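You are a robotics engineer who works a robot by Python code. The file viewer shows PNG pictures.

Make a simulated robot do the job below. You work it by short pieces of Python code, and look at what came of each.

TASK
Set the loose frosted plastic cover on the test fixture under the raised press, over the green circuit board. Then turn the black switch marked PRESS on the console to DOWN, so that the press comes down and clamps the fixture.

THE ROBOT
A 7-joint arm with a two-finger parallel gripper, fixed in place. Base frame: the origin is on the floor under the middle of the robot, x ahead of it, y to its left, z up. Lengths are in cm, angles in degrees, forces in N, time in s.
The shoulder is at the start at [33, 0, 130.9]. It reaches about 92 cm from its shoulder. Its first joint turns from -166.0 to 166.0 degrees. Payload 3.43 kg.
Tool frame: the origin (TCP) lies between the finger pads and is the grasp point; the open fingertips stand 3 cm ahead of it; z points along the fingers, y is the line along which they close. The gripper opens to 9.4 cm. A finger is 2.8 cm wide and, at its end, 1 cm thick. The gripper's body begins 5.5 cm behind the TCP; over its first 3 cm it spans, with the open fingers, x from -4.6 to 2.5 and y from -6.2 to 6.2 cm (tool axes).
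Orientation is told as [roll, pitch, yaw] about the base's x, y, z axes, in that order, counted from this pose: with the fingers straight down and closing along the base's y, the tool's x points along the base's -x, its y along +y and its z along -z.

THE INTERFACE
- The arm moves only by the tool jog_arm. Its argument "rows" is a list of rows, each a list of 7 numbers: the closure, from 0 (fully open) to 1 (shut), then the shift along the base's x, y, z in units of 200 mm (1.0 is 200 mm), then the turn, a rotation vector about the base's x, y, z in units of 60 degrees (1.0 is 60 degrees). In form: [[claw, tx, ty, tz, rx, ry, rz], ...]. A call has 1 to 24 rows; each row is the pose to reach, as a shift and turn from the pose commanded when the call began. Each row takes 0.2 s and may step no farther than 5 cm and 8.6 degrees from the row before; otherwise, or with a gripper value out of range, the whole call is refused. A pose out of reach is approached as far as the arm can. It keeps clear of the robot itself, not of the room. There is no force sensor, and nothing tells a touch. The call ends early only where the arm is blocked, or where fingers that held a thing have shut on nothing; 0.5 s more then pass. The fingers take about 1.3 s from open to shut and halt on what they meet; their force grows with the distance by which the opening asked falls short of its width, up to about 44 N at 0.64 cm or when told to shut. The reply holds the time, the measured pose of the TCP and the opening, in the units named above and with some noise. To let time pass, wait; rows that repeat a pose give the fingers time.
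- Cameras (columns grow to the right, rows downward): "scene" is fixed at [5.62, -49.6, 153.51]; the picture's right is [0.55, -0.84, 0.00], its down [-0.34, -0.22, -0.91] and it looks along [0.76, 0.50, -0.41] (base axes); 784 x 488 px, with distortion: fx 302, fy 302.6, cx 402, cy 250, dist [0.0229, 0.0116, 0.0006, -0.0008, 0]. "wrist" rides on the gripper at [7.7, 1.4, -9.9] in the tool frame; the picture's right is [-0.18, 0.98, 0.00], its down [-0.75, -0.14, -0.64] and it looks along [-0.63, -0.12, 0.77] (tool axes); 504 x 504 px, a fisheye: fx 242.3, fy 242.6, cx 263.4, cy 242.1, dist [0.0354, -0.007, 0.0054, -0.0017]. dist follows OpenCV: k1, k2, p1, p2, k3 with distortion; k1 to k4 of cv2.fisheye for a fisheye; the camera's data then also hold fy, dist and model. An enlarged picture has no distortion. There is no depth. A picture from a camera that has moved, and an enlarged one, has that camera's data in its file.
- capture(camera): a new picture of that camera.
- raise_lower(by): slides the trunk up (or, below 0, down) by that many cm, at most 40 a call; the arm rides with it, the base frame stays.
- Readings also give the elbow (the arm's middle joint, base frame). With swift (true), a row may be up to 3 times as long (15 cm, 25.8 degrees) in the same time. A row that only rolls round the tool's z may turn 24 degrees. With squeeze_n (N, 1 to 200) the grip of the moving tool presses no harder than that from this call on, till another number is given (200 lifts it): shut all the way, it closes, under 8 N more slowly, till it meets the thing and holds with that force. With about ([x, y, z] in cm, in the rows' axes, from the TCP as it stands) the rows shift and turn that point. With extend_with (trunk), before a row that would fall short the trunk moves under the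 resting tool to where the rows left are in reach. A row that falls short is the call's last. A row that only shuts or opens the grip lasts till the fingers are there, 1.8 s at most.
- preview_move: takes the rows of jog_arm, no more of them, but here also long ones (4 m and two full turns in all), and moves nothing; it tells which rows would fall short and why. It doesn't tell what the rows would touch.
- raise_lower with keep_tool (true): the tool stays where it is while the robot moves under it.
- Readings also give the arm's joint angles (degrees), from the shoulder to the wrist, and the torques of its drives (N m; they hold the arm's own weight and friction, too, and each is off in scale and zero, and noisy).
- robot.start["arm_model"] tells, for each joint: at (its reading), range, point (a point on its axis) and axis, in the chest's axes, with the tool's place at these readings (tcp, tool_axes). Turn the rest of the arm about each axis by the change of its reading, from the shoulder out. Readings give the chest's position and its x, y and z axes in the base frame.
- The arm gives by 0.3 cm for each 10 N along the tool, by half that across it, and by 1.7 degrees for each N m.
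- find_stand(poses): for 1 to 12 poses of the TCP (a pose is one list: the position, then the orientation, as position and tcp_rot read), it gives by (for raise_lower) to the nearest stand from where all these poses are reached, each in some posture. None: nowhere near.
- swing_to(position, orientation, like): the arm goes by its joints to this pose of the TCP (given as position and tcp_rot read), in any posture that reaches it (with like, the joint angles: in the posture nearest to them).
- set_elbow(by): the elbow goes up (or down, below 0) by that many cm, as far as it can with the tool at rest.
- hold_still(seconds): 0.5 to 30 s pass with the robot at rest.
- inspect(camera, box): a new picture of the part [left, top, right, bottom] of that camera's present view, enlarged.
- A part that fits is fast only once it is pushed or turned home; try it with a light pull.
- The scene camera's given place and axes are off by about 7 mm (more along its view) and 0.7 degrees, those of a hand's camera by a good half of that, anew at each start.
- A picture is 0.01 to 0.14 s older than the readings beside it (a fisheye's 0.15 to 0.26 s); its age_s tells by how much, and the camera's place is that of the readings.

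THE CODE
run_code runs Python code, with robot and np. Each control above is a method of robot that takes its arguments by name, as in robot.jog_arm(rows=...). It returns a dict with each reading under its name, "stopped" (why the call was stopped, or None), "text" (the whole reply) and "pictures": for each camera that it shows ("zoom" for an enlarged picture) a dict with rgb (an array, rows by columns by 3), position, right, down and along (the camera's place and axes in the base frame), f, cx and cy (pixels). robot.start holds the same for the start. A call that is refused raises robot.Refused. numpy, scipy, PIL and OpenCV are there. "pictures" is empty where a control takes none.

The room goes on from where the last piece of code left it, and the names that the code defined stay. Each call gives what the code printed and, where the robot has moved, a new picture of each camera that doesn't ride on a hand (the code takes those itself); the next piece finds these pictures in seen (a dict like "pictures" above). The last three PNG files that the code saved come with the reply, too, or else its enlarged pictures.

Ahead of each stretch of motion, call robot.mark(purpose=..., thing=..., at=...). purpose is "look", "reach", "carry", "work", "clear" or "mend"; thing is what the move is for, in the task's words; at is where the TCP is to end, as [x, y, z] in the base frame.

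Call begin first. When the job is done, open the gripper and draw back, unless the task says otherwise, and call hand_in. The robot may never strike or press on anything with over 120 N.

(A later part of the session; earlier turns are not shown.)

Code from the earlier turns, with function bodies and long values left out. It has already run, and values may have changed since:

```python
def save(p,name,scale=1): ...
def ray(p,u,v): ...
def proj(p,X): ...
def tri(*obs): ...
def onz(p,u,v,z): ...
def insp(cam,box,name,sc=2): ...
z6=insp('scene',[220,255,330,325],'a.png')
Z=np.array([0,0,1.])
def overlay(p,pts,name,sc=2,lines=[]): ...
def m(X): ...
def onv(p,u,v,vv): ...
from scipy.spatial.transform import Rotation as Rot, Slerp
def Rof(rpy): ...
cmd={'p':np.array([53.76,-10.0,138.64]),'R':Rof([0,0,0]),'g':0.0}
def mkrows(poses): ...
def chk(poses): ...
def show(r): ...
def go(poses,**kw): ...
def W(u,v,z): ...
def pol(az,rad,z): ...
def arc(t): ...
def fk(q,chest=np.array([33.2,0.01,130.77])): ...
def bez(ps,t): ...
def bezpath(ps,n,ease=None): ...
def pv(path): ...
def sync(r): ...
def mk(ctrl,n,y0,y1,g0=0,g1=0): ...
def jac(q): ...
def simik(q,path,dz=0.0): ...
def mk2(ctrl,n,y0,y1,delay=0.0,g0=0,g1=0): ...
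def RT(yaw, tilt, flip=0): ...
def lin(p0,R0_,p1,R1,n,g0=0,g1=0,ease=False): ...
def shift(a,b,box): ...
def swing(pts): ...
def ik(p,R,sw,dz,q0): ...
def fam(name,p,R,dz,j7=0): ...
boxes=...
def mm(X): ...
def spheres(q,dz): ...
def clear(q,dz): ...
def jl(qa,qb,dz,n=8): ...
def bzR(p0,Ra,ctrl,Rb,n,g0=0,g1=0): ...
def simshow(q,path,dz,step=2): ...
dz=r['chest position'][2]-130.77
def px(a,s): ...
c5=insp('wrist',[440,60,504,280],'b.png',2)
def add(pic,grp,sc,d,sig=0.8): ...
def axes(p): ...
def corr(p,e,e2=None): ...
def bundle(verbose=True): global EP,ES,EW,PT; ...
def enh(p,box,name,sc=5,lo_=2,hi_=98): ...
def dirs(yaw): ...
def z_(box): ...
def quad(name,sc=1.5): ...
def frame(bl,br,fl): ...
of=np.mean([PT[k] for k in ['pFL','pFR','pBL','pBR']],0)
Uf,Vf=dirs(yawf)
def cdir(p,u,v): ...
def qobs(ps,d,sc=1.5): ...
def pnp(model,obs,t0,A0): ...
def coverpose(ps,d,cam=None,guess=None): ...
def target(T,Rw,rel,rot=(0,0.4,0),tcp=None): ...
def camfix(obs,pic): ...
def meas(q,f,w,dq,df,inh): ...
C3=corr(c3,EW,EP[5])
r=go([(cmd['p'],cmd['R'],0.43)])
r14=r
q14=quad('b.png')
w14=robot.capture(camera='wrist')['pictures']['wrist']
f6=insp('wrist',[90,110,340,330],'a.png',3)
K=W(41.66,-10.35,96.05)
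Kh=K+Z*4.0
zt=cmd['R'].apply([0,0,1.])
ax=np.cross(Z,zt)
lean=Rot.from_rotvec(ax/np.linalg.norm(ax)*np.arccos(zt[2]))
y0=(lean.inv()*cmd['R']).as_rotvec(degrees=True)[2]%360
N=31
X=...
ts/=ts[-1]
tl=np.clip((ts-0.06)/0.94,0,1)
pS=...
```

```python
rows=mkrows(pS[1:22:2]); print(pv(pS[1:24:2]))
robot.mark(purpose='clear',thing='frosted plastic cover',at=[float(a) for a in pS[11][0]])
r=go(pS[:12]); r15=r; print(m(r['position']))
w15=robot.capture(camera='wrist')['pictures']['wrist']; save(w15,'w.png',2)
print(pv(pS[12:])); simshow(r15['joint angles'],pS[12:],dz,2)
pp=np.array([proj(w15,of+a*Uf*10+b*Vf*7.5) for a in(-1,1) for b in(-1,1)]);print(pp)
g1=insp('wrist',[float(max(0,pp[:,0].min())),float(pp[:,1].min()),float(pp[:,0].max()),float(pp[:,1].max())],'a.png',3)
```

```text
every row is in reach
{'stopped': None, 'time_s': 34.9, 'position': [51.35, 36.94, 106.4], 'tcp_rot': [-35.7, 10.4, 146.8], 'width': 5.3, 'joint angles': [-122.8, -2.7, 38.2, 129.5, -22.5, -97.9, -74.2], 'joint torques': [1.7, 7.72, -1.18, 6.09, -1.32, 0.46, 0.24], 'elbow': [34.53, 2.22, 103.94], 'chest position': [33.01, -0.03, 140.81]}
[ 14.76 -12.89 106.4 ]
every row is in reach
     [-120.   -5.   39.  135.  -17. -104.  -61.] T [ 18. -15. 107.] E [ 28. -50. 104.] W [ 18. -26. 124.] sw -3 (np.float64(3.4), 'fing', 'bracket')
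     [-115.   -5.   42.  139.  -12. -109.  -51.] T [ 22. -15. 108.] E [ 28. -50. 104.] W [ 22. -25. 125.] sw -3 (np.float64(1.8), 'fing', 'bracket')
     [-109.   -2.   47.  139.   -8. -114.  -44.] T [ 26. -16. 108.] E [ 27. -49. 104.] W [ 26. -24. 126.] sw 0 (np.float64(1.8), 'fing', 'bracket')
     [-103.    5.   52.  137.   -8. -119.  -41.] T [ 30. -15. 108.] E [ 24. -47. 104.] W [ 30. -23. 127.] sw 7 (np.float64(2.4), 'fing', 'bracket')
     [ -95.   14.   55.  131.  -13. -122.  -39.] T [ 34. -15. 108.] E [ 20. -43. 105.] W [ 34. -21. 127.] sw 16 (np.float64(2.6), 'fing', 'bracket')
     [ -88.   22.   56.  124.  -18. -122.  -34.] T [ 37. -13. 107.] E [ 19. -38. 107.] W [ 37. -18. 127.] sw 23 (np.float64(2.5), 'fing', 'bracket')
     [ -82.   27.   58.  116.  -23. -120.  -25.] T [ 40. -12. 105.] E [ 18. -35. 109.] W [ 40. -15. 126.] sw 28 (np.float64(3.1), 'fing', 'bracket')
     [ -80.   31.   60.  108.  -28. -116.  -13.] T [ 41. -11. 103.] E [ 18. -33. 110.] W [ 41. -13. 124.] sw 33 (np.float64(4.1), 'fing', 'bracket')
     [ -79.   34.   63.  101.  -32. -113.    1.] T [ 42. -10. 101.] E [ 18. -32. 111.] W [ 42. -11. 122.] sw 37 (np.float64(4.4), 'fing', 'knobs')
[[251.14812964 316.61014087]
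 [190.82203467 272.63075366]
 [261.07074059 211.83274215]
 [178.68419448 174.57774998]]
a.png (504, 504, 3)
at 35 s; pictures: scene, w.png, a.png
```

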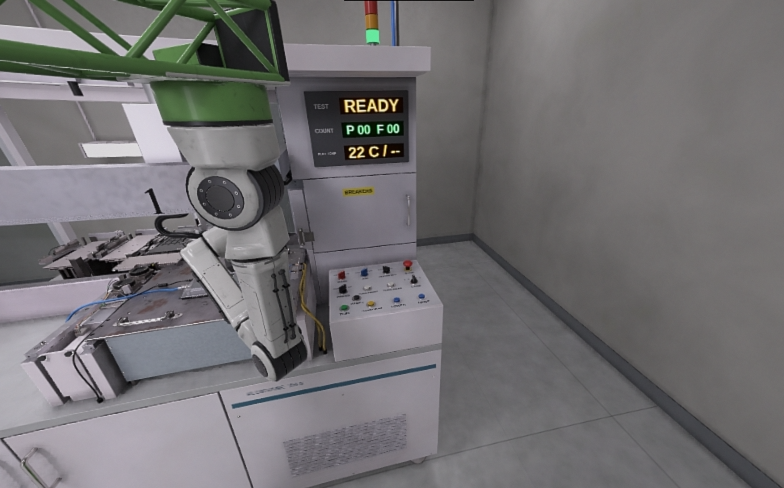

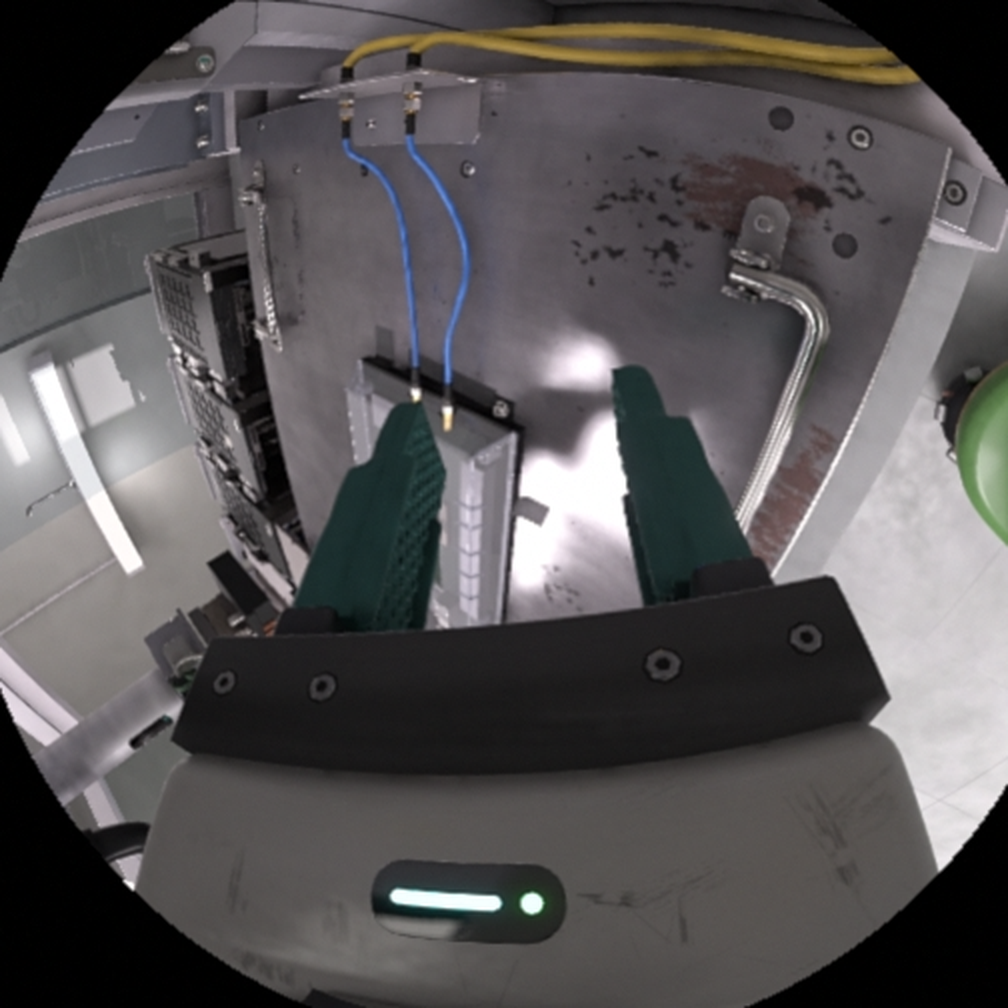

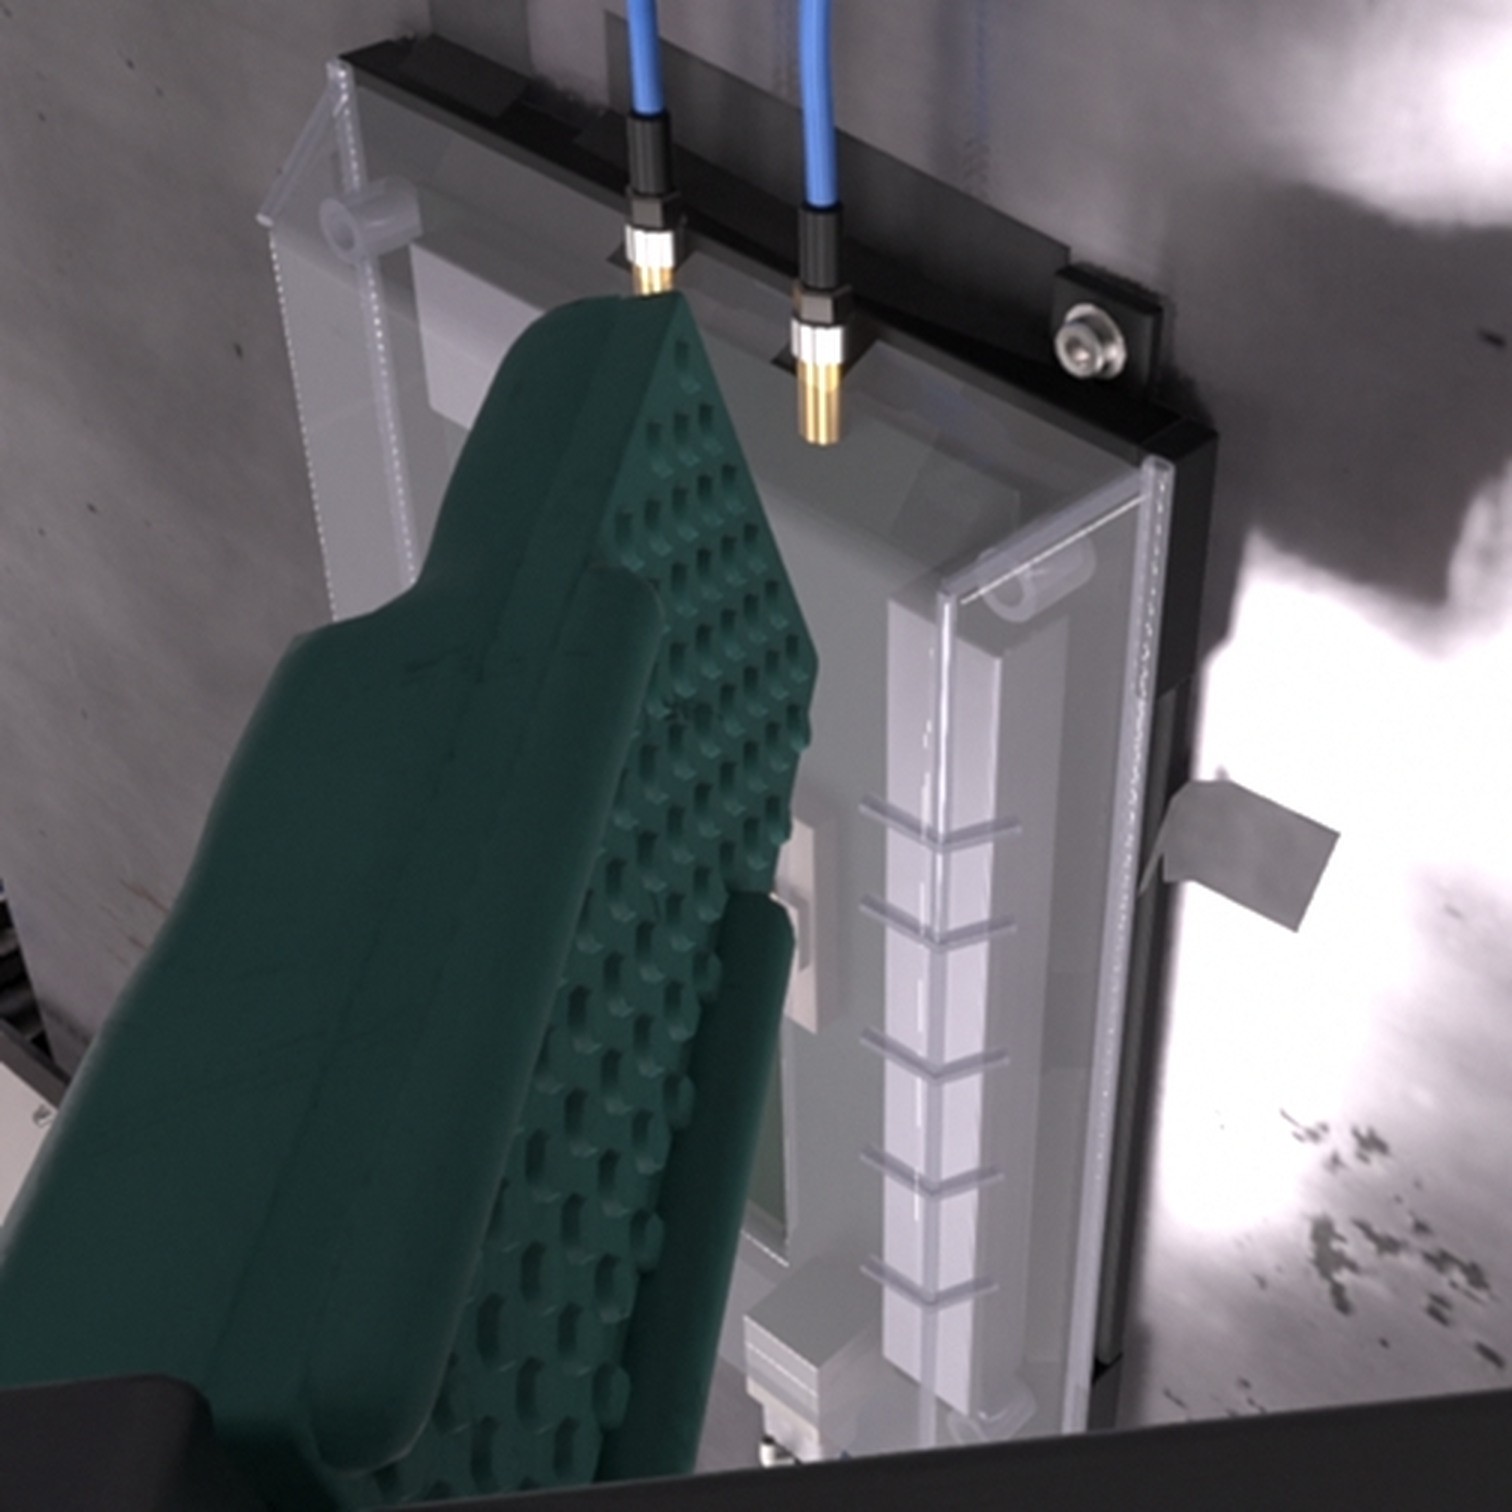

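```python
g2=insp('scene',[172,270,222,302],'a.png')
def split(R):
    zt=R.apply([0,0,1.]);ax=np.cross(Z,zt);ln=Rot.from_rotvec(ax/np.linalg.norm(ax)*np.arccos(zt[2]));return ln,(ln.inv()*R).as_rotvec(degrees=True)[2]
ln,y1=split(cmd['R']);N=19
X,f=bezpath([cmd['p'],W(24,-16,107),W(38,-13,108),Kh+Z*4,Kh],N,ease=lambda f:0.6*f+0.4*np.sin(np.pi*f/2))
ts=np.linspace(0,1,N+1)[1:]
pK=[(x,Rot.from_rotvec(ln.as_rotvec()*(1-t**1.6))*Rot.from_euler('z',y1*(1-(1.07*t-0.07*t*t)),degrees=True),0.43+0.27*min(1,t*1.5)) for x,t in zip(X,ts)]
print(np.max(chk(pK),0),pv(pK));simshow(r15['joint angles'],pK,dz,1)
print('bracket top',m(tri((corr(c5,EW,EP[5]),*px((345,263),2)),(corr(z6,ES),*px((1115,36),2)))[0]))
```

```text
a.png (488, 784, 3)
[1.97 8.4 ] every row is in reach
     [-122.   -6.   38.  133.  -20.  -99.  -65.] T [ 17. -14. 107.] E [ 28. -50. 104.] W [ 16. -26. 123.] sw -4 (np.float64(2.8), 'fing', 'plate')
     [-120.   -8.   38.  135.  -18. -100.  -58.] T [ 19. -14. 107.] E [ 29. -51. 104.] W [ 18. -26. 123.] sw -5 (np.float64(2.9), 'fing', 'plate')
     [-117.   -9.   39.  136.  -15. -100.  -52.] T [ 21. -14. 107.] E [ 30. -51. 104.] W [ 20. -26. 124.] sw -6 (np.float64(2.0), 'fing', 'bracket')
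     [-114.   -9.   40.  137.  -13. -101.  -46.] T [ 23. -14. 107.] E [ 30. -51. 104.] W [ 22. -26. 124.] sw -7 (np.float64(1.0), 'fing', 'bracket')
     [-111.   -8.   41.  138.  -10. -103.  -41.] T [ 24. -14. 107.] E [ 30. -51. 104.] W [ 24. -25. 124.] sw -6 (np.float64(0.5), 'fing', 'bracket')
     [-109.   -7.   43.  138.   -8. -104.  -37.] T [ 26. -14. 107.] E [ 30. -51. 104.] W [ 26. -25. 124.] sw -5 (np.float64(0.5), 'fing', 'bracket')
     [-106.   -5.   45.  138.   -6. -106.  -33.] T [ 28. -14. 107.] E [ 29. -50. 104.] W [ 27. -24. 125.] sw -3 (np.float64(0.8), 'fing', 'bracket')
     [-103.   -2.   48.  137.   -5. -108.  -31.] T [ 30. -14. 107.] E [ 28. -49. 104.] W [ 29. -23. 125.] sw -1 (np.float64(1.0), 'fing', 'bracket')
     [-101.    1.   50.  135.   -5. -110.  -28.] T [ 32. -13. 107.] E [ 26. -48. 104.] W [ 31. -22. 125.] sw 3 (np.float64(1.1), 'fing', 'bracket')
     [ -98.    5.   53.  133.   -6. -112.  -27.] T [ 33. -13. 106.] E [ 24. -46. 104.] W [ 33. -21. 125.] sw 7 (np.float64(1.2), 'fing', 'bracket')
     [ -95.   10.   54.  130.   -8. -114.  -25.] T [ 35. -13. 106.] E [ 23. -44. 105.] W [ 34. -20. 125.] sw 11 (np.float64(1.2), 'fing', 'bracket')
     [ -92.   14.   55.  127.  -10. -115.  -23.] T [ 36. -12. 106.] E [ 21. -42. 105.] W [ 36. -19. 125.] sw 16 (np.float64(1.1), 'fing', 'bracket')
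     [ -88.   18.   56.  123.  -13. -116.  -21.] T [ 38. -12. 105.] E [ 20. -40. 106.] W [ 37. -18. 125.] sw 19 (np.float64(1.3), 'fing', 'bracket')
     [ -85.   21.   56.  120.  -16. -116.  -18.] T [ 39. -12. 105.] E [ 20. -38. 107.] W [ 38. -17. 124.] sw 23 (np.float64(1.9), 'fing', 'bracket')
     [ -83.   24.   57.  116.  -19. -116.  -14.] T [ 40. -11. 104.] E [ 19. -37. 108.] W [ 40. -15. 124.] sw 25 (np.float64(2.7), 'fing', 'bracket')
     [ -81.   26.   57.  111.  -22. -116.   -9.] T [ 41. -11. 103.] E [ 19. -35. 109.] W [ 40. -14. 123.] sw 28 (np.float64(3.5), 'fing', 'bracket')
     [ -79.   29.   58.  107.  -24. -115.   -3.] T [ 41. -11. 102.] E [ 19. -34. 109.] W [ 41. -13. 122.] sw 30 (np.float64(4.4), 'fing', 'bracket')
     [ -78.   30.   59.  103.  -27. -114.    3.] T [ 42. -10. 101.] E [ 19. -33. 110.] W [ 41. -12. 122.] sw 32 (np.float64(4.4), 'fing', 'console')
     [ -78.   32.   60.  100.  -30. -114.    9.] T [ 42. -10. 100.] E [ 19. -32. 110.] W [ 42. -10. 121.] sw 34 (np.float64(3.6), 'fing', 'console')
bracket top [26.43  9.17 99.24]
at 35 s; pictures: scene, a.png
```

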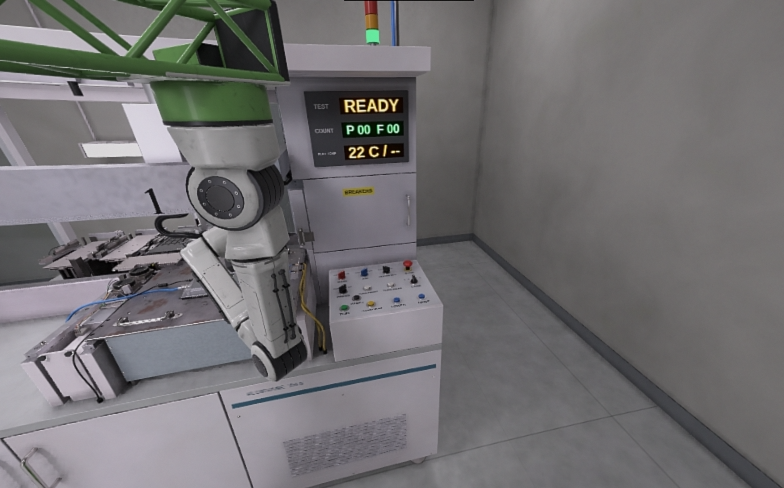

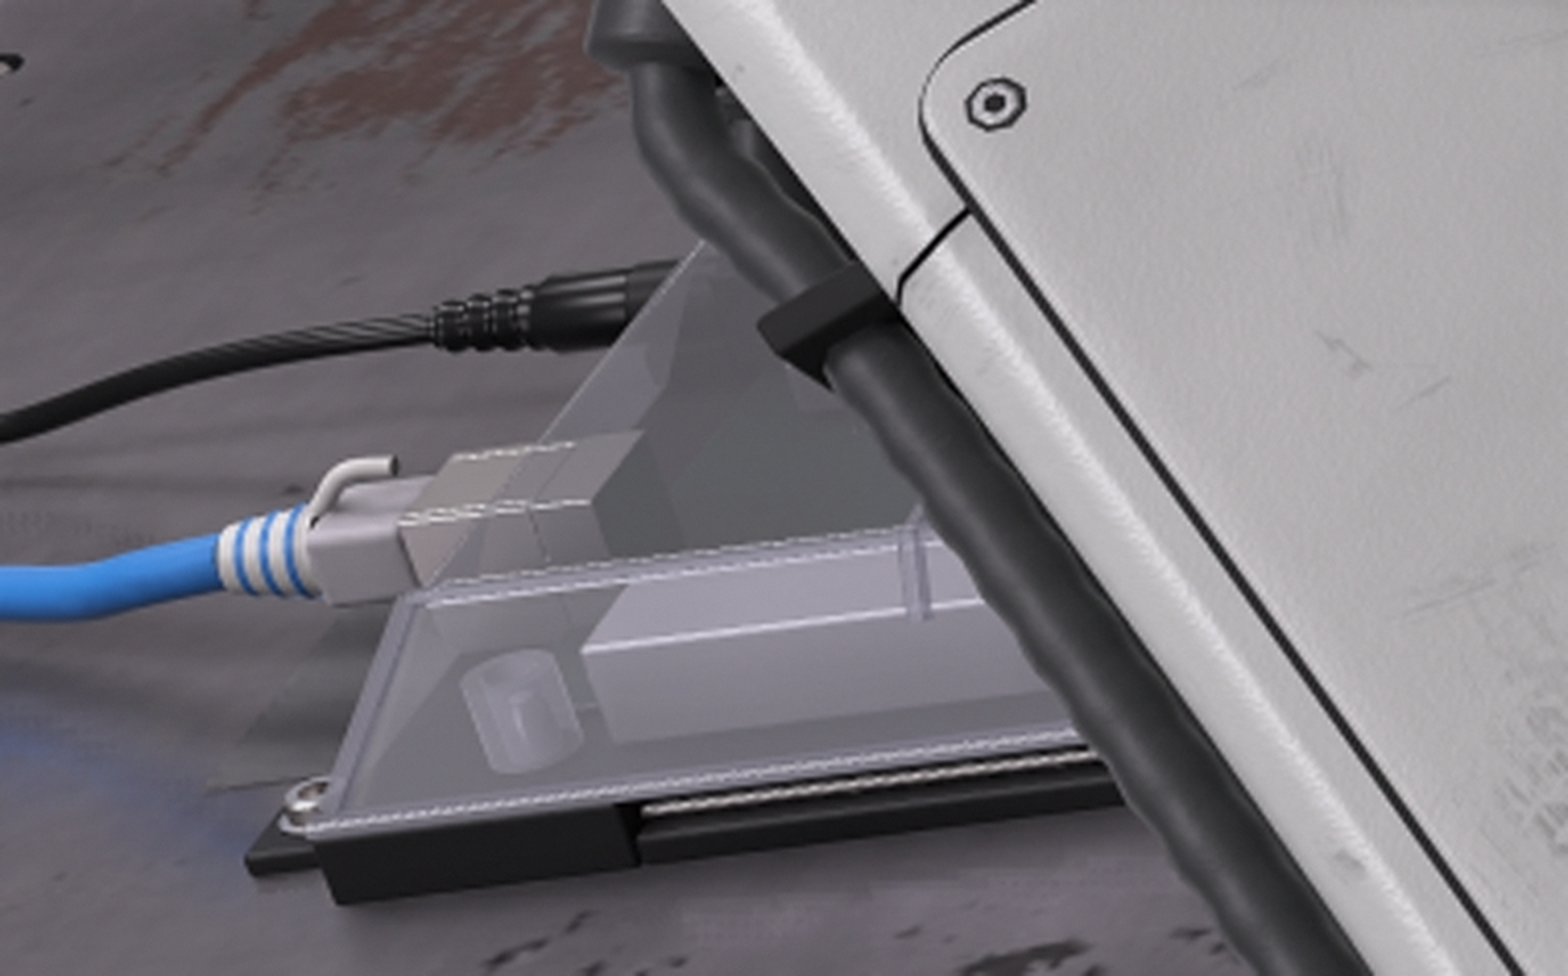

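```python
robot.mark(purpose='reach',thing='black switch marked PRESS',at=[float(a) for a in K])
r=go(pK); r16=r; print(m(r['position']),m(cmd['p']),mm(r['elbow']))
w16=robot.capture(camera='wrist')['pictures']['wrist']; save(w16,'w.png',2)
pp=proj(w16,K-Z*2);print(pp)
h1=insp('wrist',[float(pp[0]-50),float(pp[1]-50),float(pp[0]+50),float(pp[1]+50)],'a.png',3)
```

```text
{'stopped': None, 'time_s': 39.1, 'position': [72.69, 20.37, 100.07], 'tcp_rot': [0.3, -0.1, 0.0], 'width': 2.92, 'joint angles': [-81.2, 41.0, 72.2, 97.4, -40.7, -107.2, -0.1], 'joint torques': [1.07, 17.04, -7.69, 4.11, -1.27, -0.06, 0.23], 'elbow': [40.21, 24.62, 113.58], 'chest position': [33.01, -0.03, 140.8]}
[ 41.65 -10.31 100.07] [ 41.66 -10.35 100.05] [ 15.09811971 -29.49469073 113.58      ]
[262.46348903 182.99615555]
a.png (504, 504, 3)
at 39 s; pictures: scene, w.png, a.png
```

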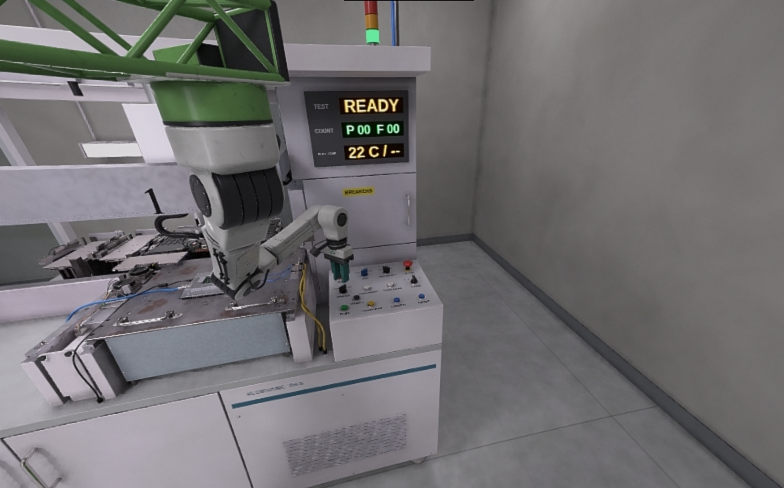

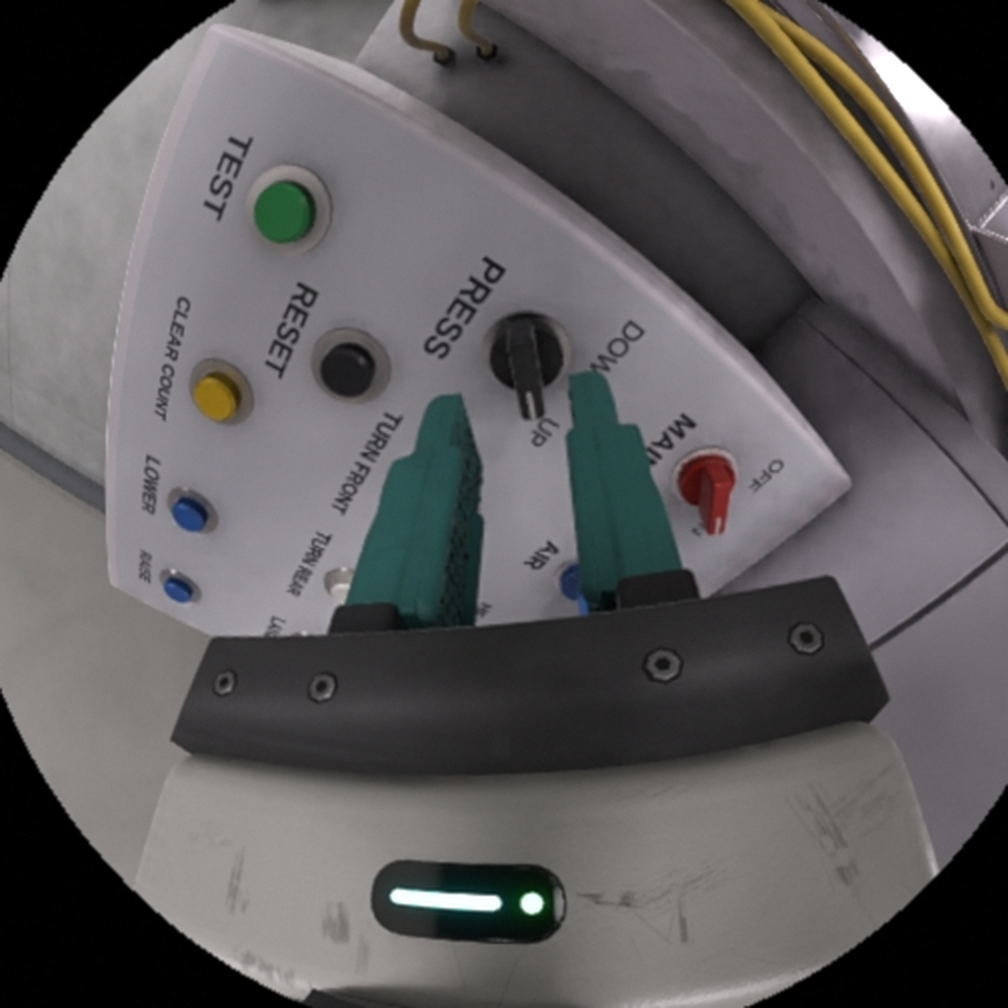

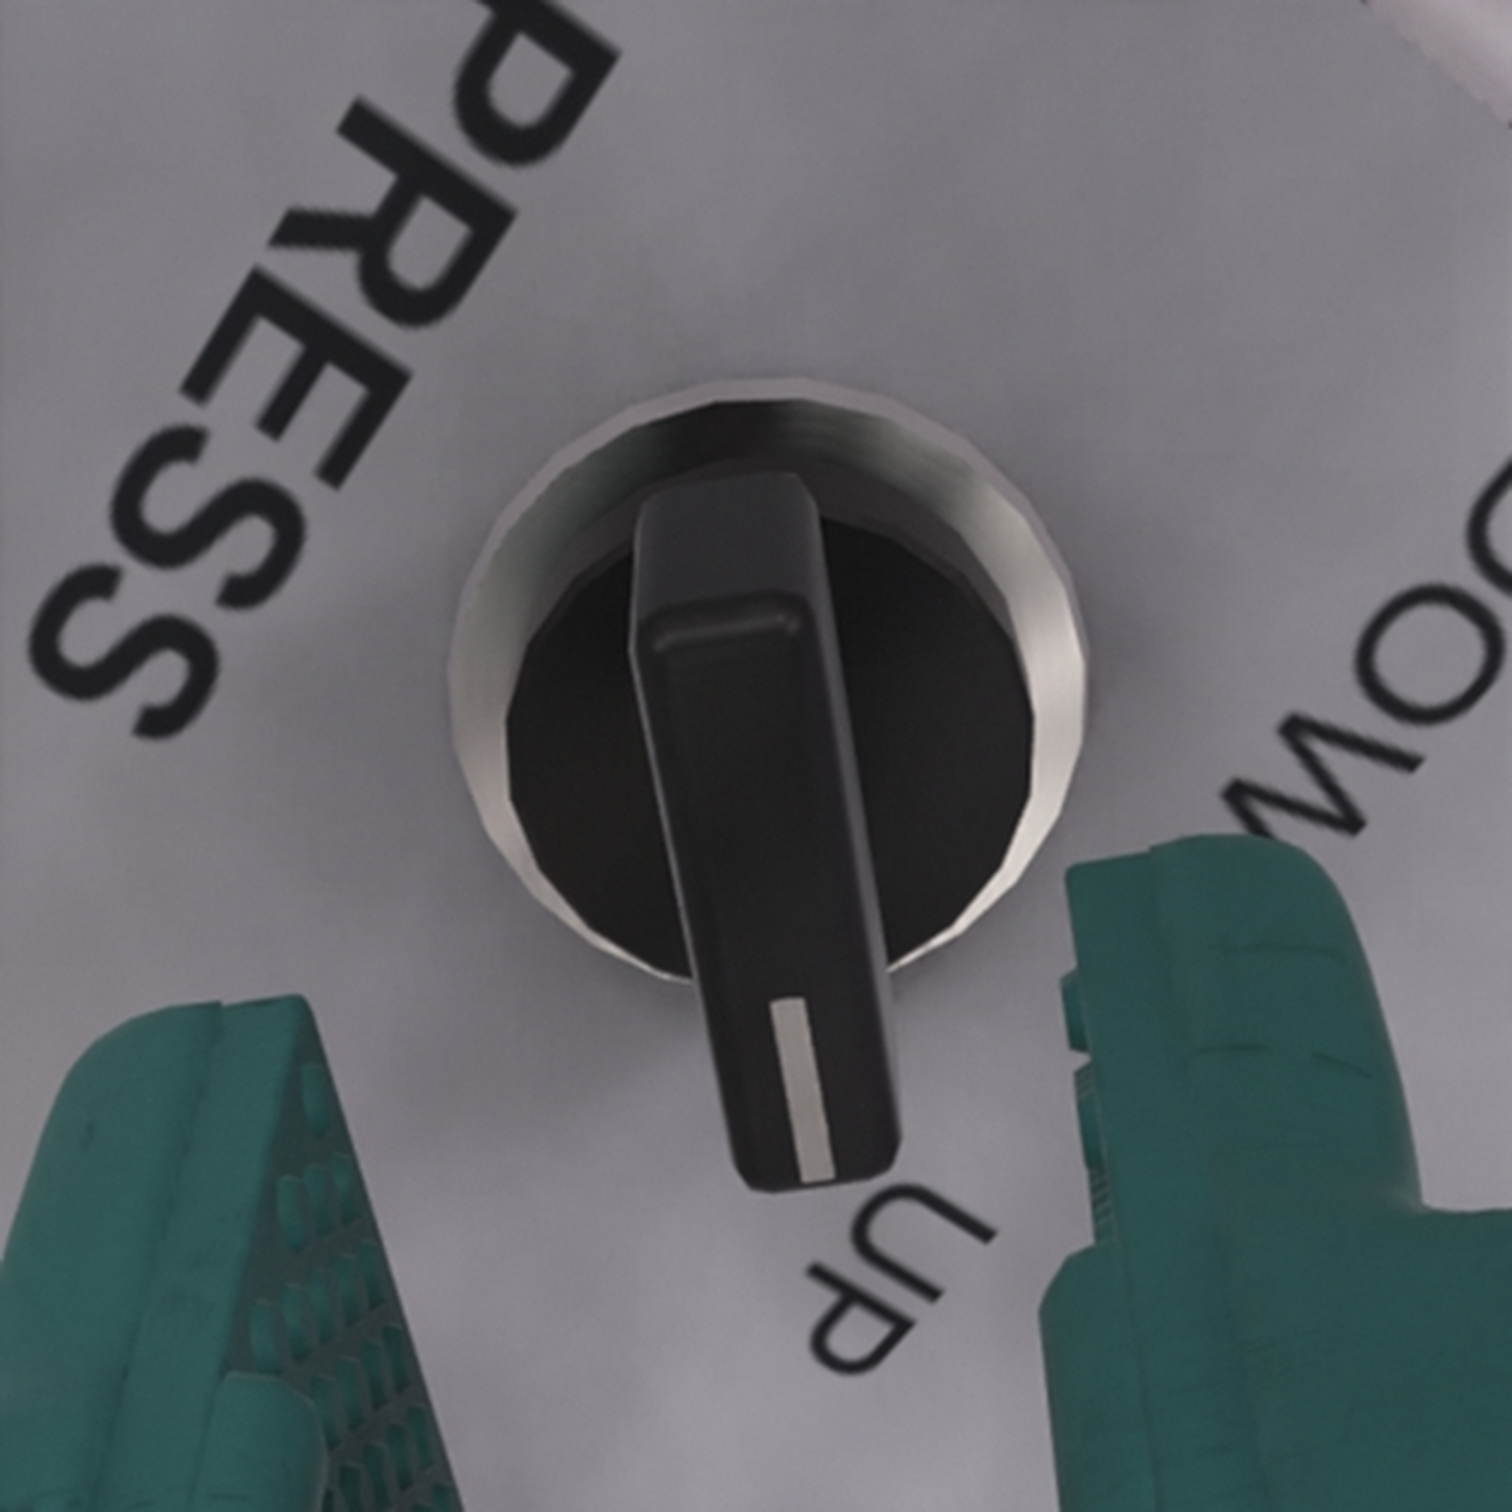

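```python
H1=corr(h1,EW)
print('mark',tri((H1,*px((803,1090),3)),(C3,*px((665,440),2))), PT['Pmark'])
print('P of UP',tri((H1,*px((812,1270),3)),(C3,*px((603,405),2))))
print('foot',tri((H1,*px((803,478),3)),(C3,*px((392,622),2))))
tp=np.array(r16['position'])
e0=onz(H1,*px((725,610),3),94.8);e1_=onz(H1,*px((820,1186),3),94.85);print(e0-tp,e1_-tp,(e0+e1_)/2-tp)
print('ring',onz(H1,*px((767,690),3),92.5)-tp,'hub',onz(H1,*px((770,755),3),93.2)-tp)
for a in [(303,995),(1068,868)]: print(onz(H1,*px(a,3),tp[2]-2.5)-tp)
turn=[(K,Rof([0,0,a]),1.) for a in np.linspace(0,90,8)]
print(pv(turn));simshow(r16['joint angles'],turn,dz,2)
```

```text
mark (array([73.53, 20.47, 95.07]), [0.08, 0.08]) [73.72851854 20.40222091 94.86359398]
P of UP (array([76.3 , 20.08, 92.47]), [0.05, 0.05])
foot (array([71.12, 20.85, 93.37]), [0.14, 0.14])
[-1.47  0.22 -5.27] [ 1.61  0.13 -5.22] [ 0.07   0.175 -5.245]
ring [-0.06  0.15 -7.57] hub [-0.01  0.16 -6.87]
[-1.33 -1.5  -2.5 ]
[-1.33  1.6  -2.5 ]
every row is in reach
     [ -82.   36.   72.   94.  -35. -104.   -9.] T [ 42. -10.  96.] E [ 16. -32. 112.] W [ 42. -10. 117.] sw 43 (np.float64(-0.5), 'fing', 'console')
     [ -81.   32.   66.   95.  -30. -107.  -30.] T [ 42. -10.  96.] E [ 18. -33. 110.] W [ 42. -10. 117.] sw 37 (np.float64(-0.5), 'fing', 'console')
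     [ -78.   28.   60.   96.  -25. -109.  -52.] T [ 42. -10.  96.] E [ 20. -34. 109.] W [ 42. -10. 117.] sw 31 (np.float64(-0.5), 'fing', 'console')
     [ -75.   25.   54.   97.  -21. -111.  -74.] T [ 42. -10.  96.] E [ 21. -35. 108.] W [ 42. -10. 117.] sw 27 (np.float64(-0.5), 'fing', 'console')
at 39 s; pictures: scene
```

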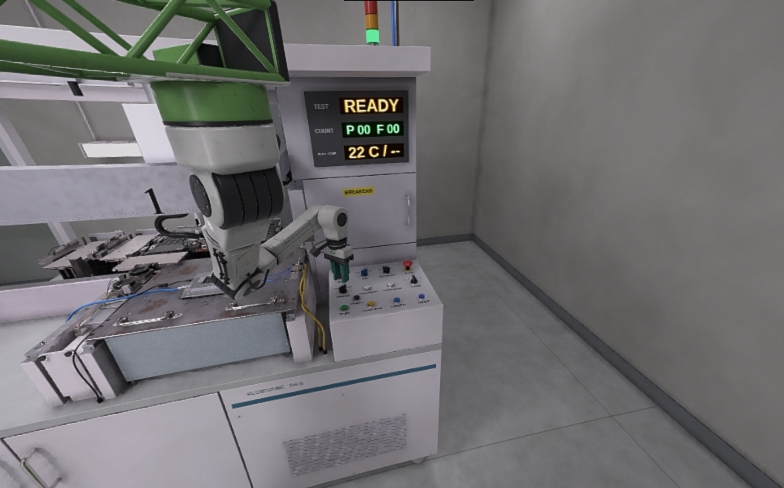

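```python
K=cmd['p']+np.array([-0.03,0.12,-3.8]);Rk=Rof([0,0,-0.7])
robot.mark(purpose='reach',thing='black switch marked PRESS',at=[float(a) for a in K])
r=go(lin(cmd['p'],cmd['R'],K,Rk,4,.7,.76,ease=True)+[(K,Rk,1.0)],squeeze_n=15); r17=r
if r['stopped'] is None and 0.4<r['width']<1.1 and abs(r['position'][2]-K[2])<0.3:
    robot.mark(purpose='work',thing='black switch marked PRESS',at=[float(a) for a in K])
    r=go(lin(K,Rk,K,Rof([0,0,89.5]),9,1,1,ease=True)); r18=r
w18=robot.capture(camera='wrist')['pictures']['wrist']; save(w18,'w.png',2)
g3=insp('scene',[150,85,450,320],'a.png')
```

```text
{'stopped': None, 'time_s': 41.6, 'position': [72.63, 20.47, 96.35], 'tcp_rot': [0.0, -0.1, -0.2], 'width': 0.88, 'joint angles': [-82.6, 39.7, 75.6, 93.6, -39.2, -101.8, 1.6], 'joint torques': [2.0, 15.27, -6.53, 4.79, -1.57, -0.71, 0.61], 'elbow': [39.65, 23.83, 112.79], 'chest position': [33.02, -0.01, 140.79]}
{'stopped': None, 'time_s': 43.8, 'position': [72.76, 20.39, 96.31], 'tcp_rot': [0.0, 0.0, 89.9], 'width': 0.88, 'joint angles': [-74.9, 25.5, 53.7, 96.6, -21.9, -110.9, -74.1], 'joint torques': [-0.37, 15.73, -5.77, 5.12, -0.57, -1.29, 0.18], 'elbow': [40.51, 16.66, 108.33], 'chest position': [33.04, -0.03, 140.79]}
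a.png (488, 784, 3)
at 44 s; pictures: scene, w.png, a.png
```

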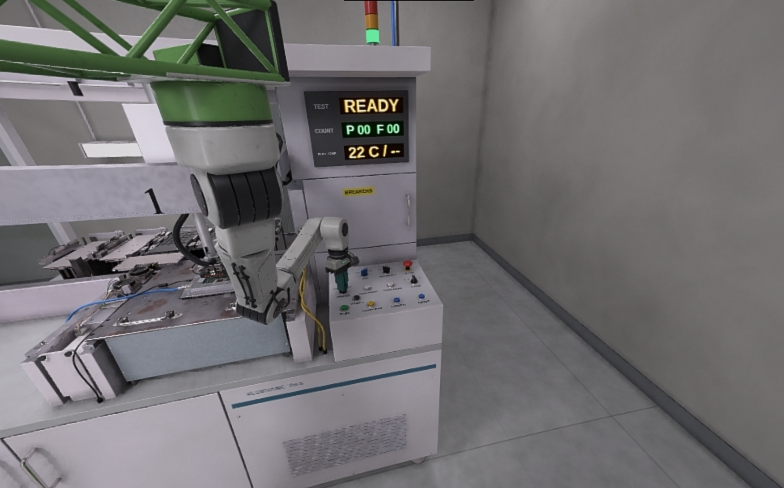

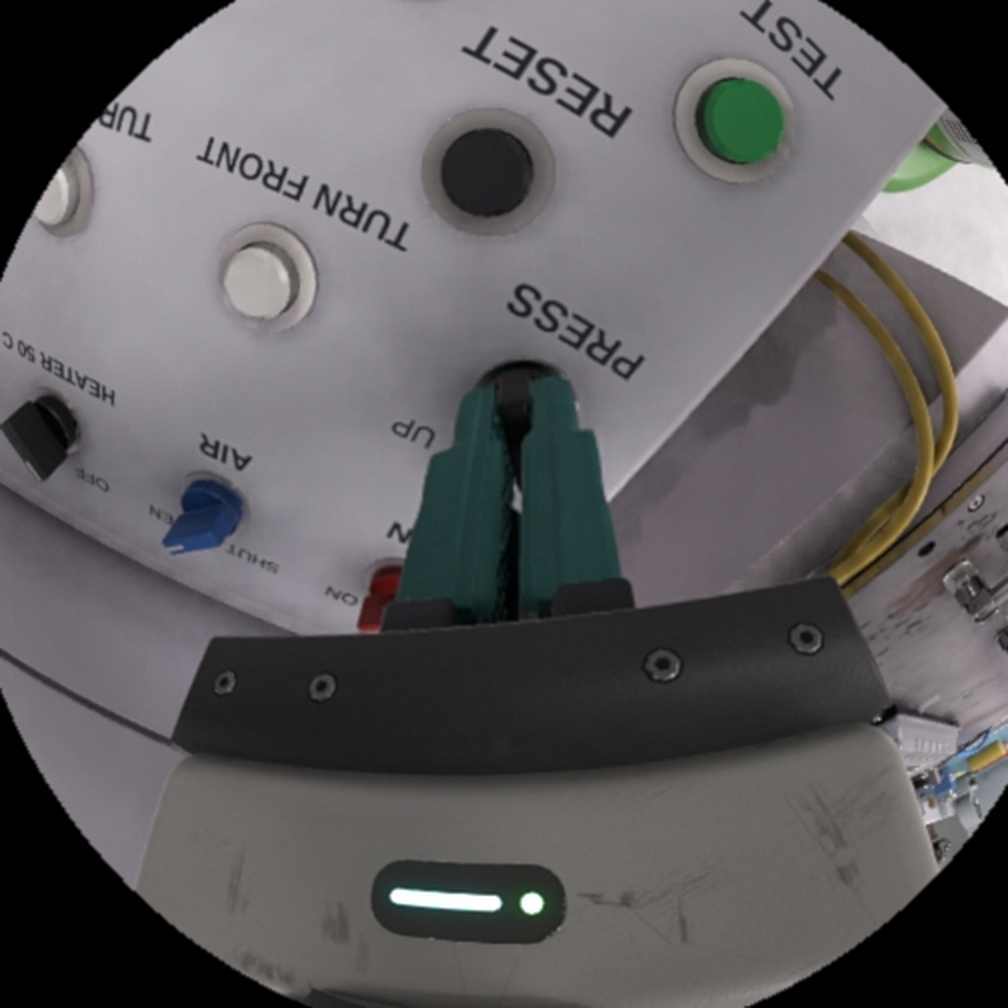

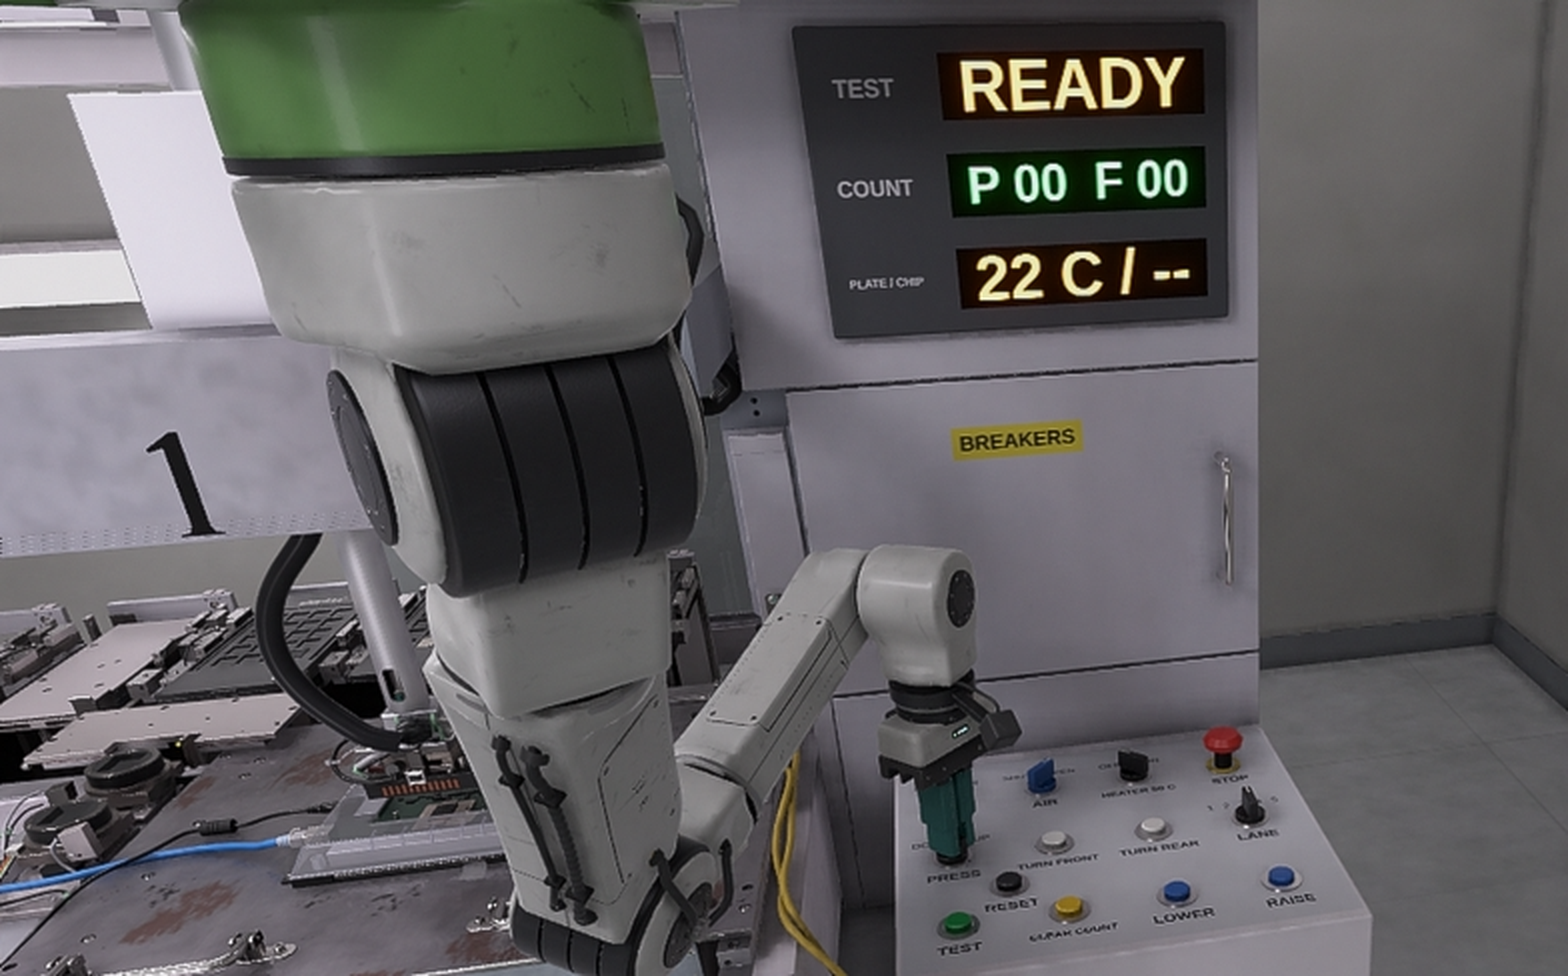

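```python
E=W(52,-21,106);Rq=cmd['R']
X,f=bezpath([K,K+Z*8,K+Z*10,E],8,ease=lambda f:0.5*f+0.5*(0.5-0.5*np.cos(np.pi*f)))
pR=[(K,Rq,0.72)]+[(x,Rot.from_euler('y',-18*np.clip((t-.2)/.8,0,1),degrees=True)*Rq,0.72*(1-np.clip((t-.2)/.7,0,1))) for x,t in zip(X,f)]
t_=pv(pR);print(t_,np.max(chk(pR),0));simshow(r18['joint angles'],pR,dz,2)
if t_.startswith('every'):
    robot.mark(purpose='clear',thing='black switch marked PRESS',at=[float(a) for a in E])
    r=go(pR,squeeze_n=200)
    g4=insp('scene',[172,250,268,306],'a.png')
    g5=insp('scene',[320,245,450,335],'b.png')
    w19=robot.capture(camera='wrist')['pictures']['wrist']; save(w19,'w.png',2)
```

```text
every row is in reach [3.46 3.6 ]
     [ -75.   26.   53.   99.  -23. -114.  -74.] T [ 42. -10.  98.] E [ 21. -35. 109.] W [ 42. -10. 119.] sw 28 (np.float64(1.5), 'fing', 'console')
     [ -74.   28.   51.  106.  -26. -119.  -78.] T [ 42. -11. 104.] E [ 21. -33. 109.] W [ 42. -12. 124.] sw 27 (np.float64(5.9), 'fing', 'knobs')
     [ -72.   23.   53.  117.  -25. -119.  -84.] T [ 47. -16. 106.] E [ 22. -36. 108.] W [ 44. -18. 126.] sw 23 (np.float64(8.5), 'fing', 'console')
     [ -71.   17.   57.  124.  -21. -116.  -88.] T [ 51. -20. 106.] E [ 24. -39. 106.] W [ 47. -24. 126.] sw 19 (np.float64(8.2), 'fing', 'console')
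{'stopped': None, 'time_s': 47.3, 'position': [73.05, 5.33, 105.98], 'tcp_rot': [-18.0, -0.3, 89.3], 'width': 9.37, 'joint angles': [-78.5, 37.0, 80.3, 122.5, -35.7, -104.7, -111.8], 'joint torques': [1.81, 12.72, -6.96, 3.66, -0.86, 0.29, 0.26], 'elbow': [41.4, 21.8, 111.67], 'chest position': [33.01, -0.02, 140.82]}
a.png (488, 784, 3)
b.png (488, 784, 3)
at 47 s; pictures: scene, a.png, b.png, w.png
```

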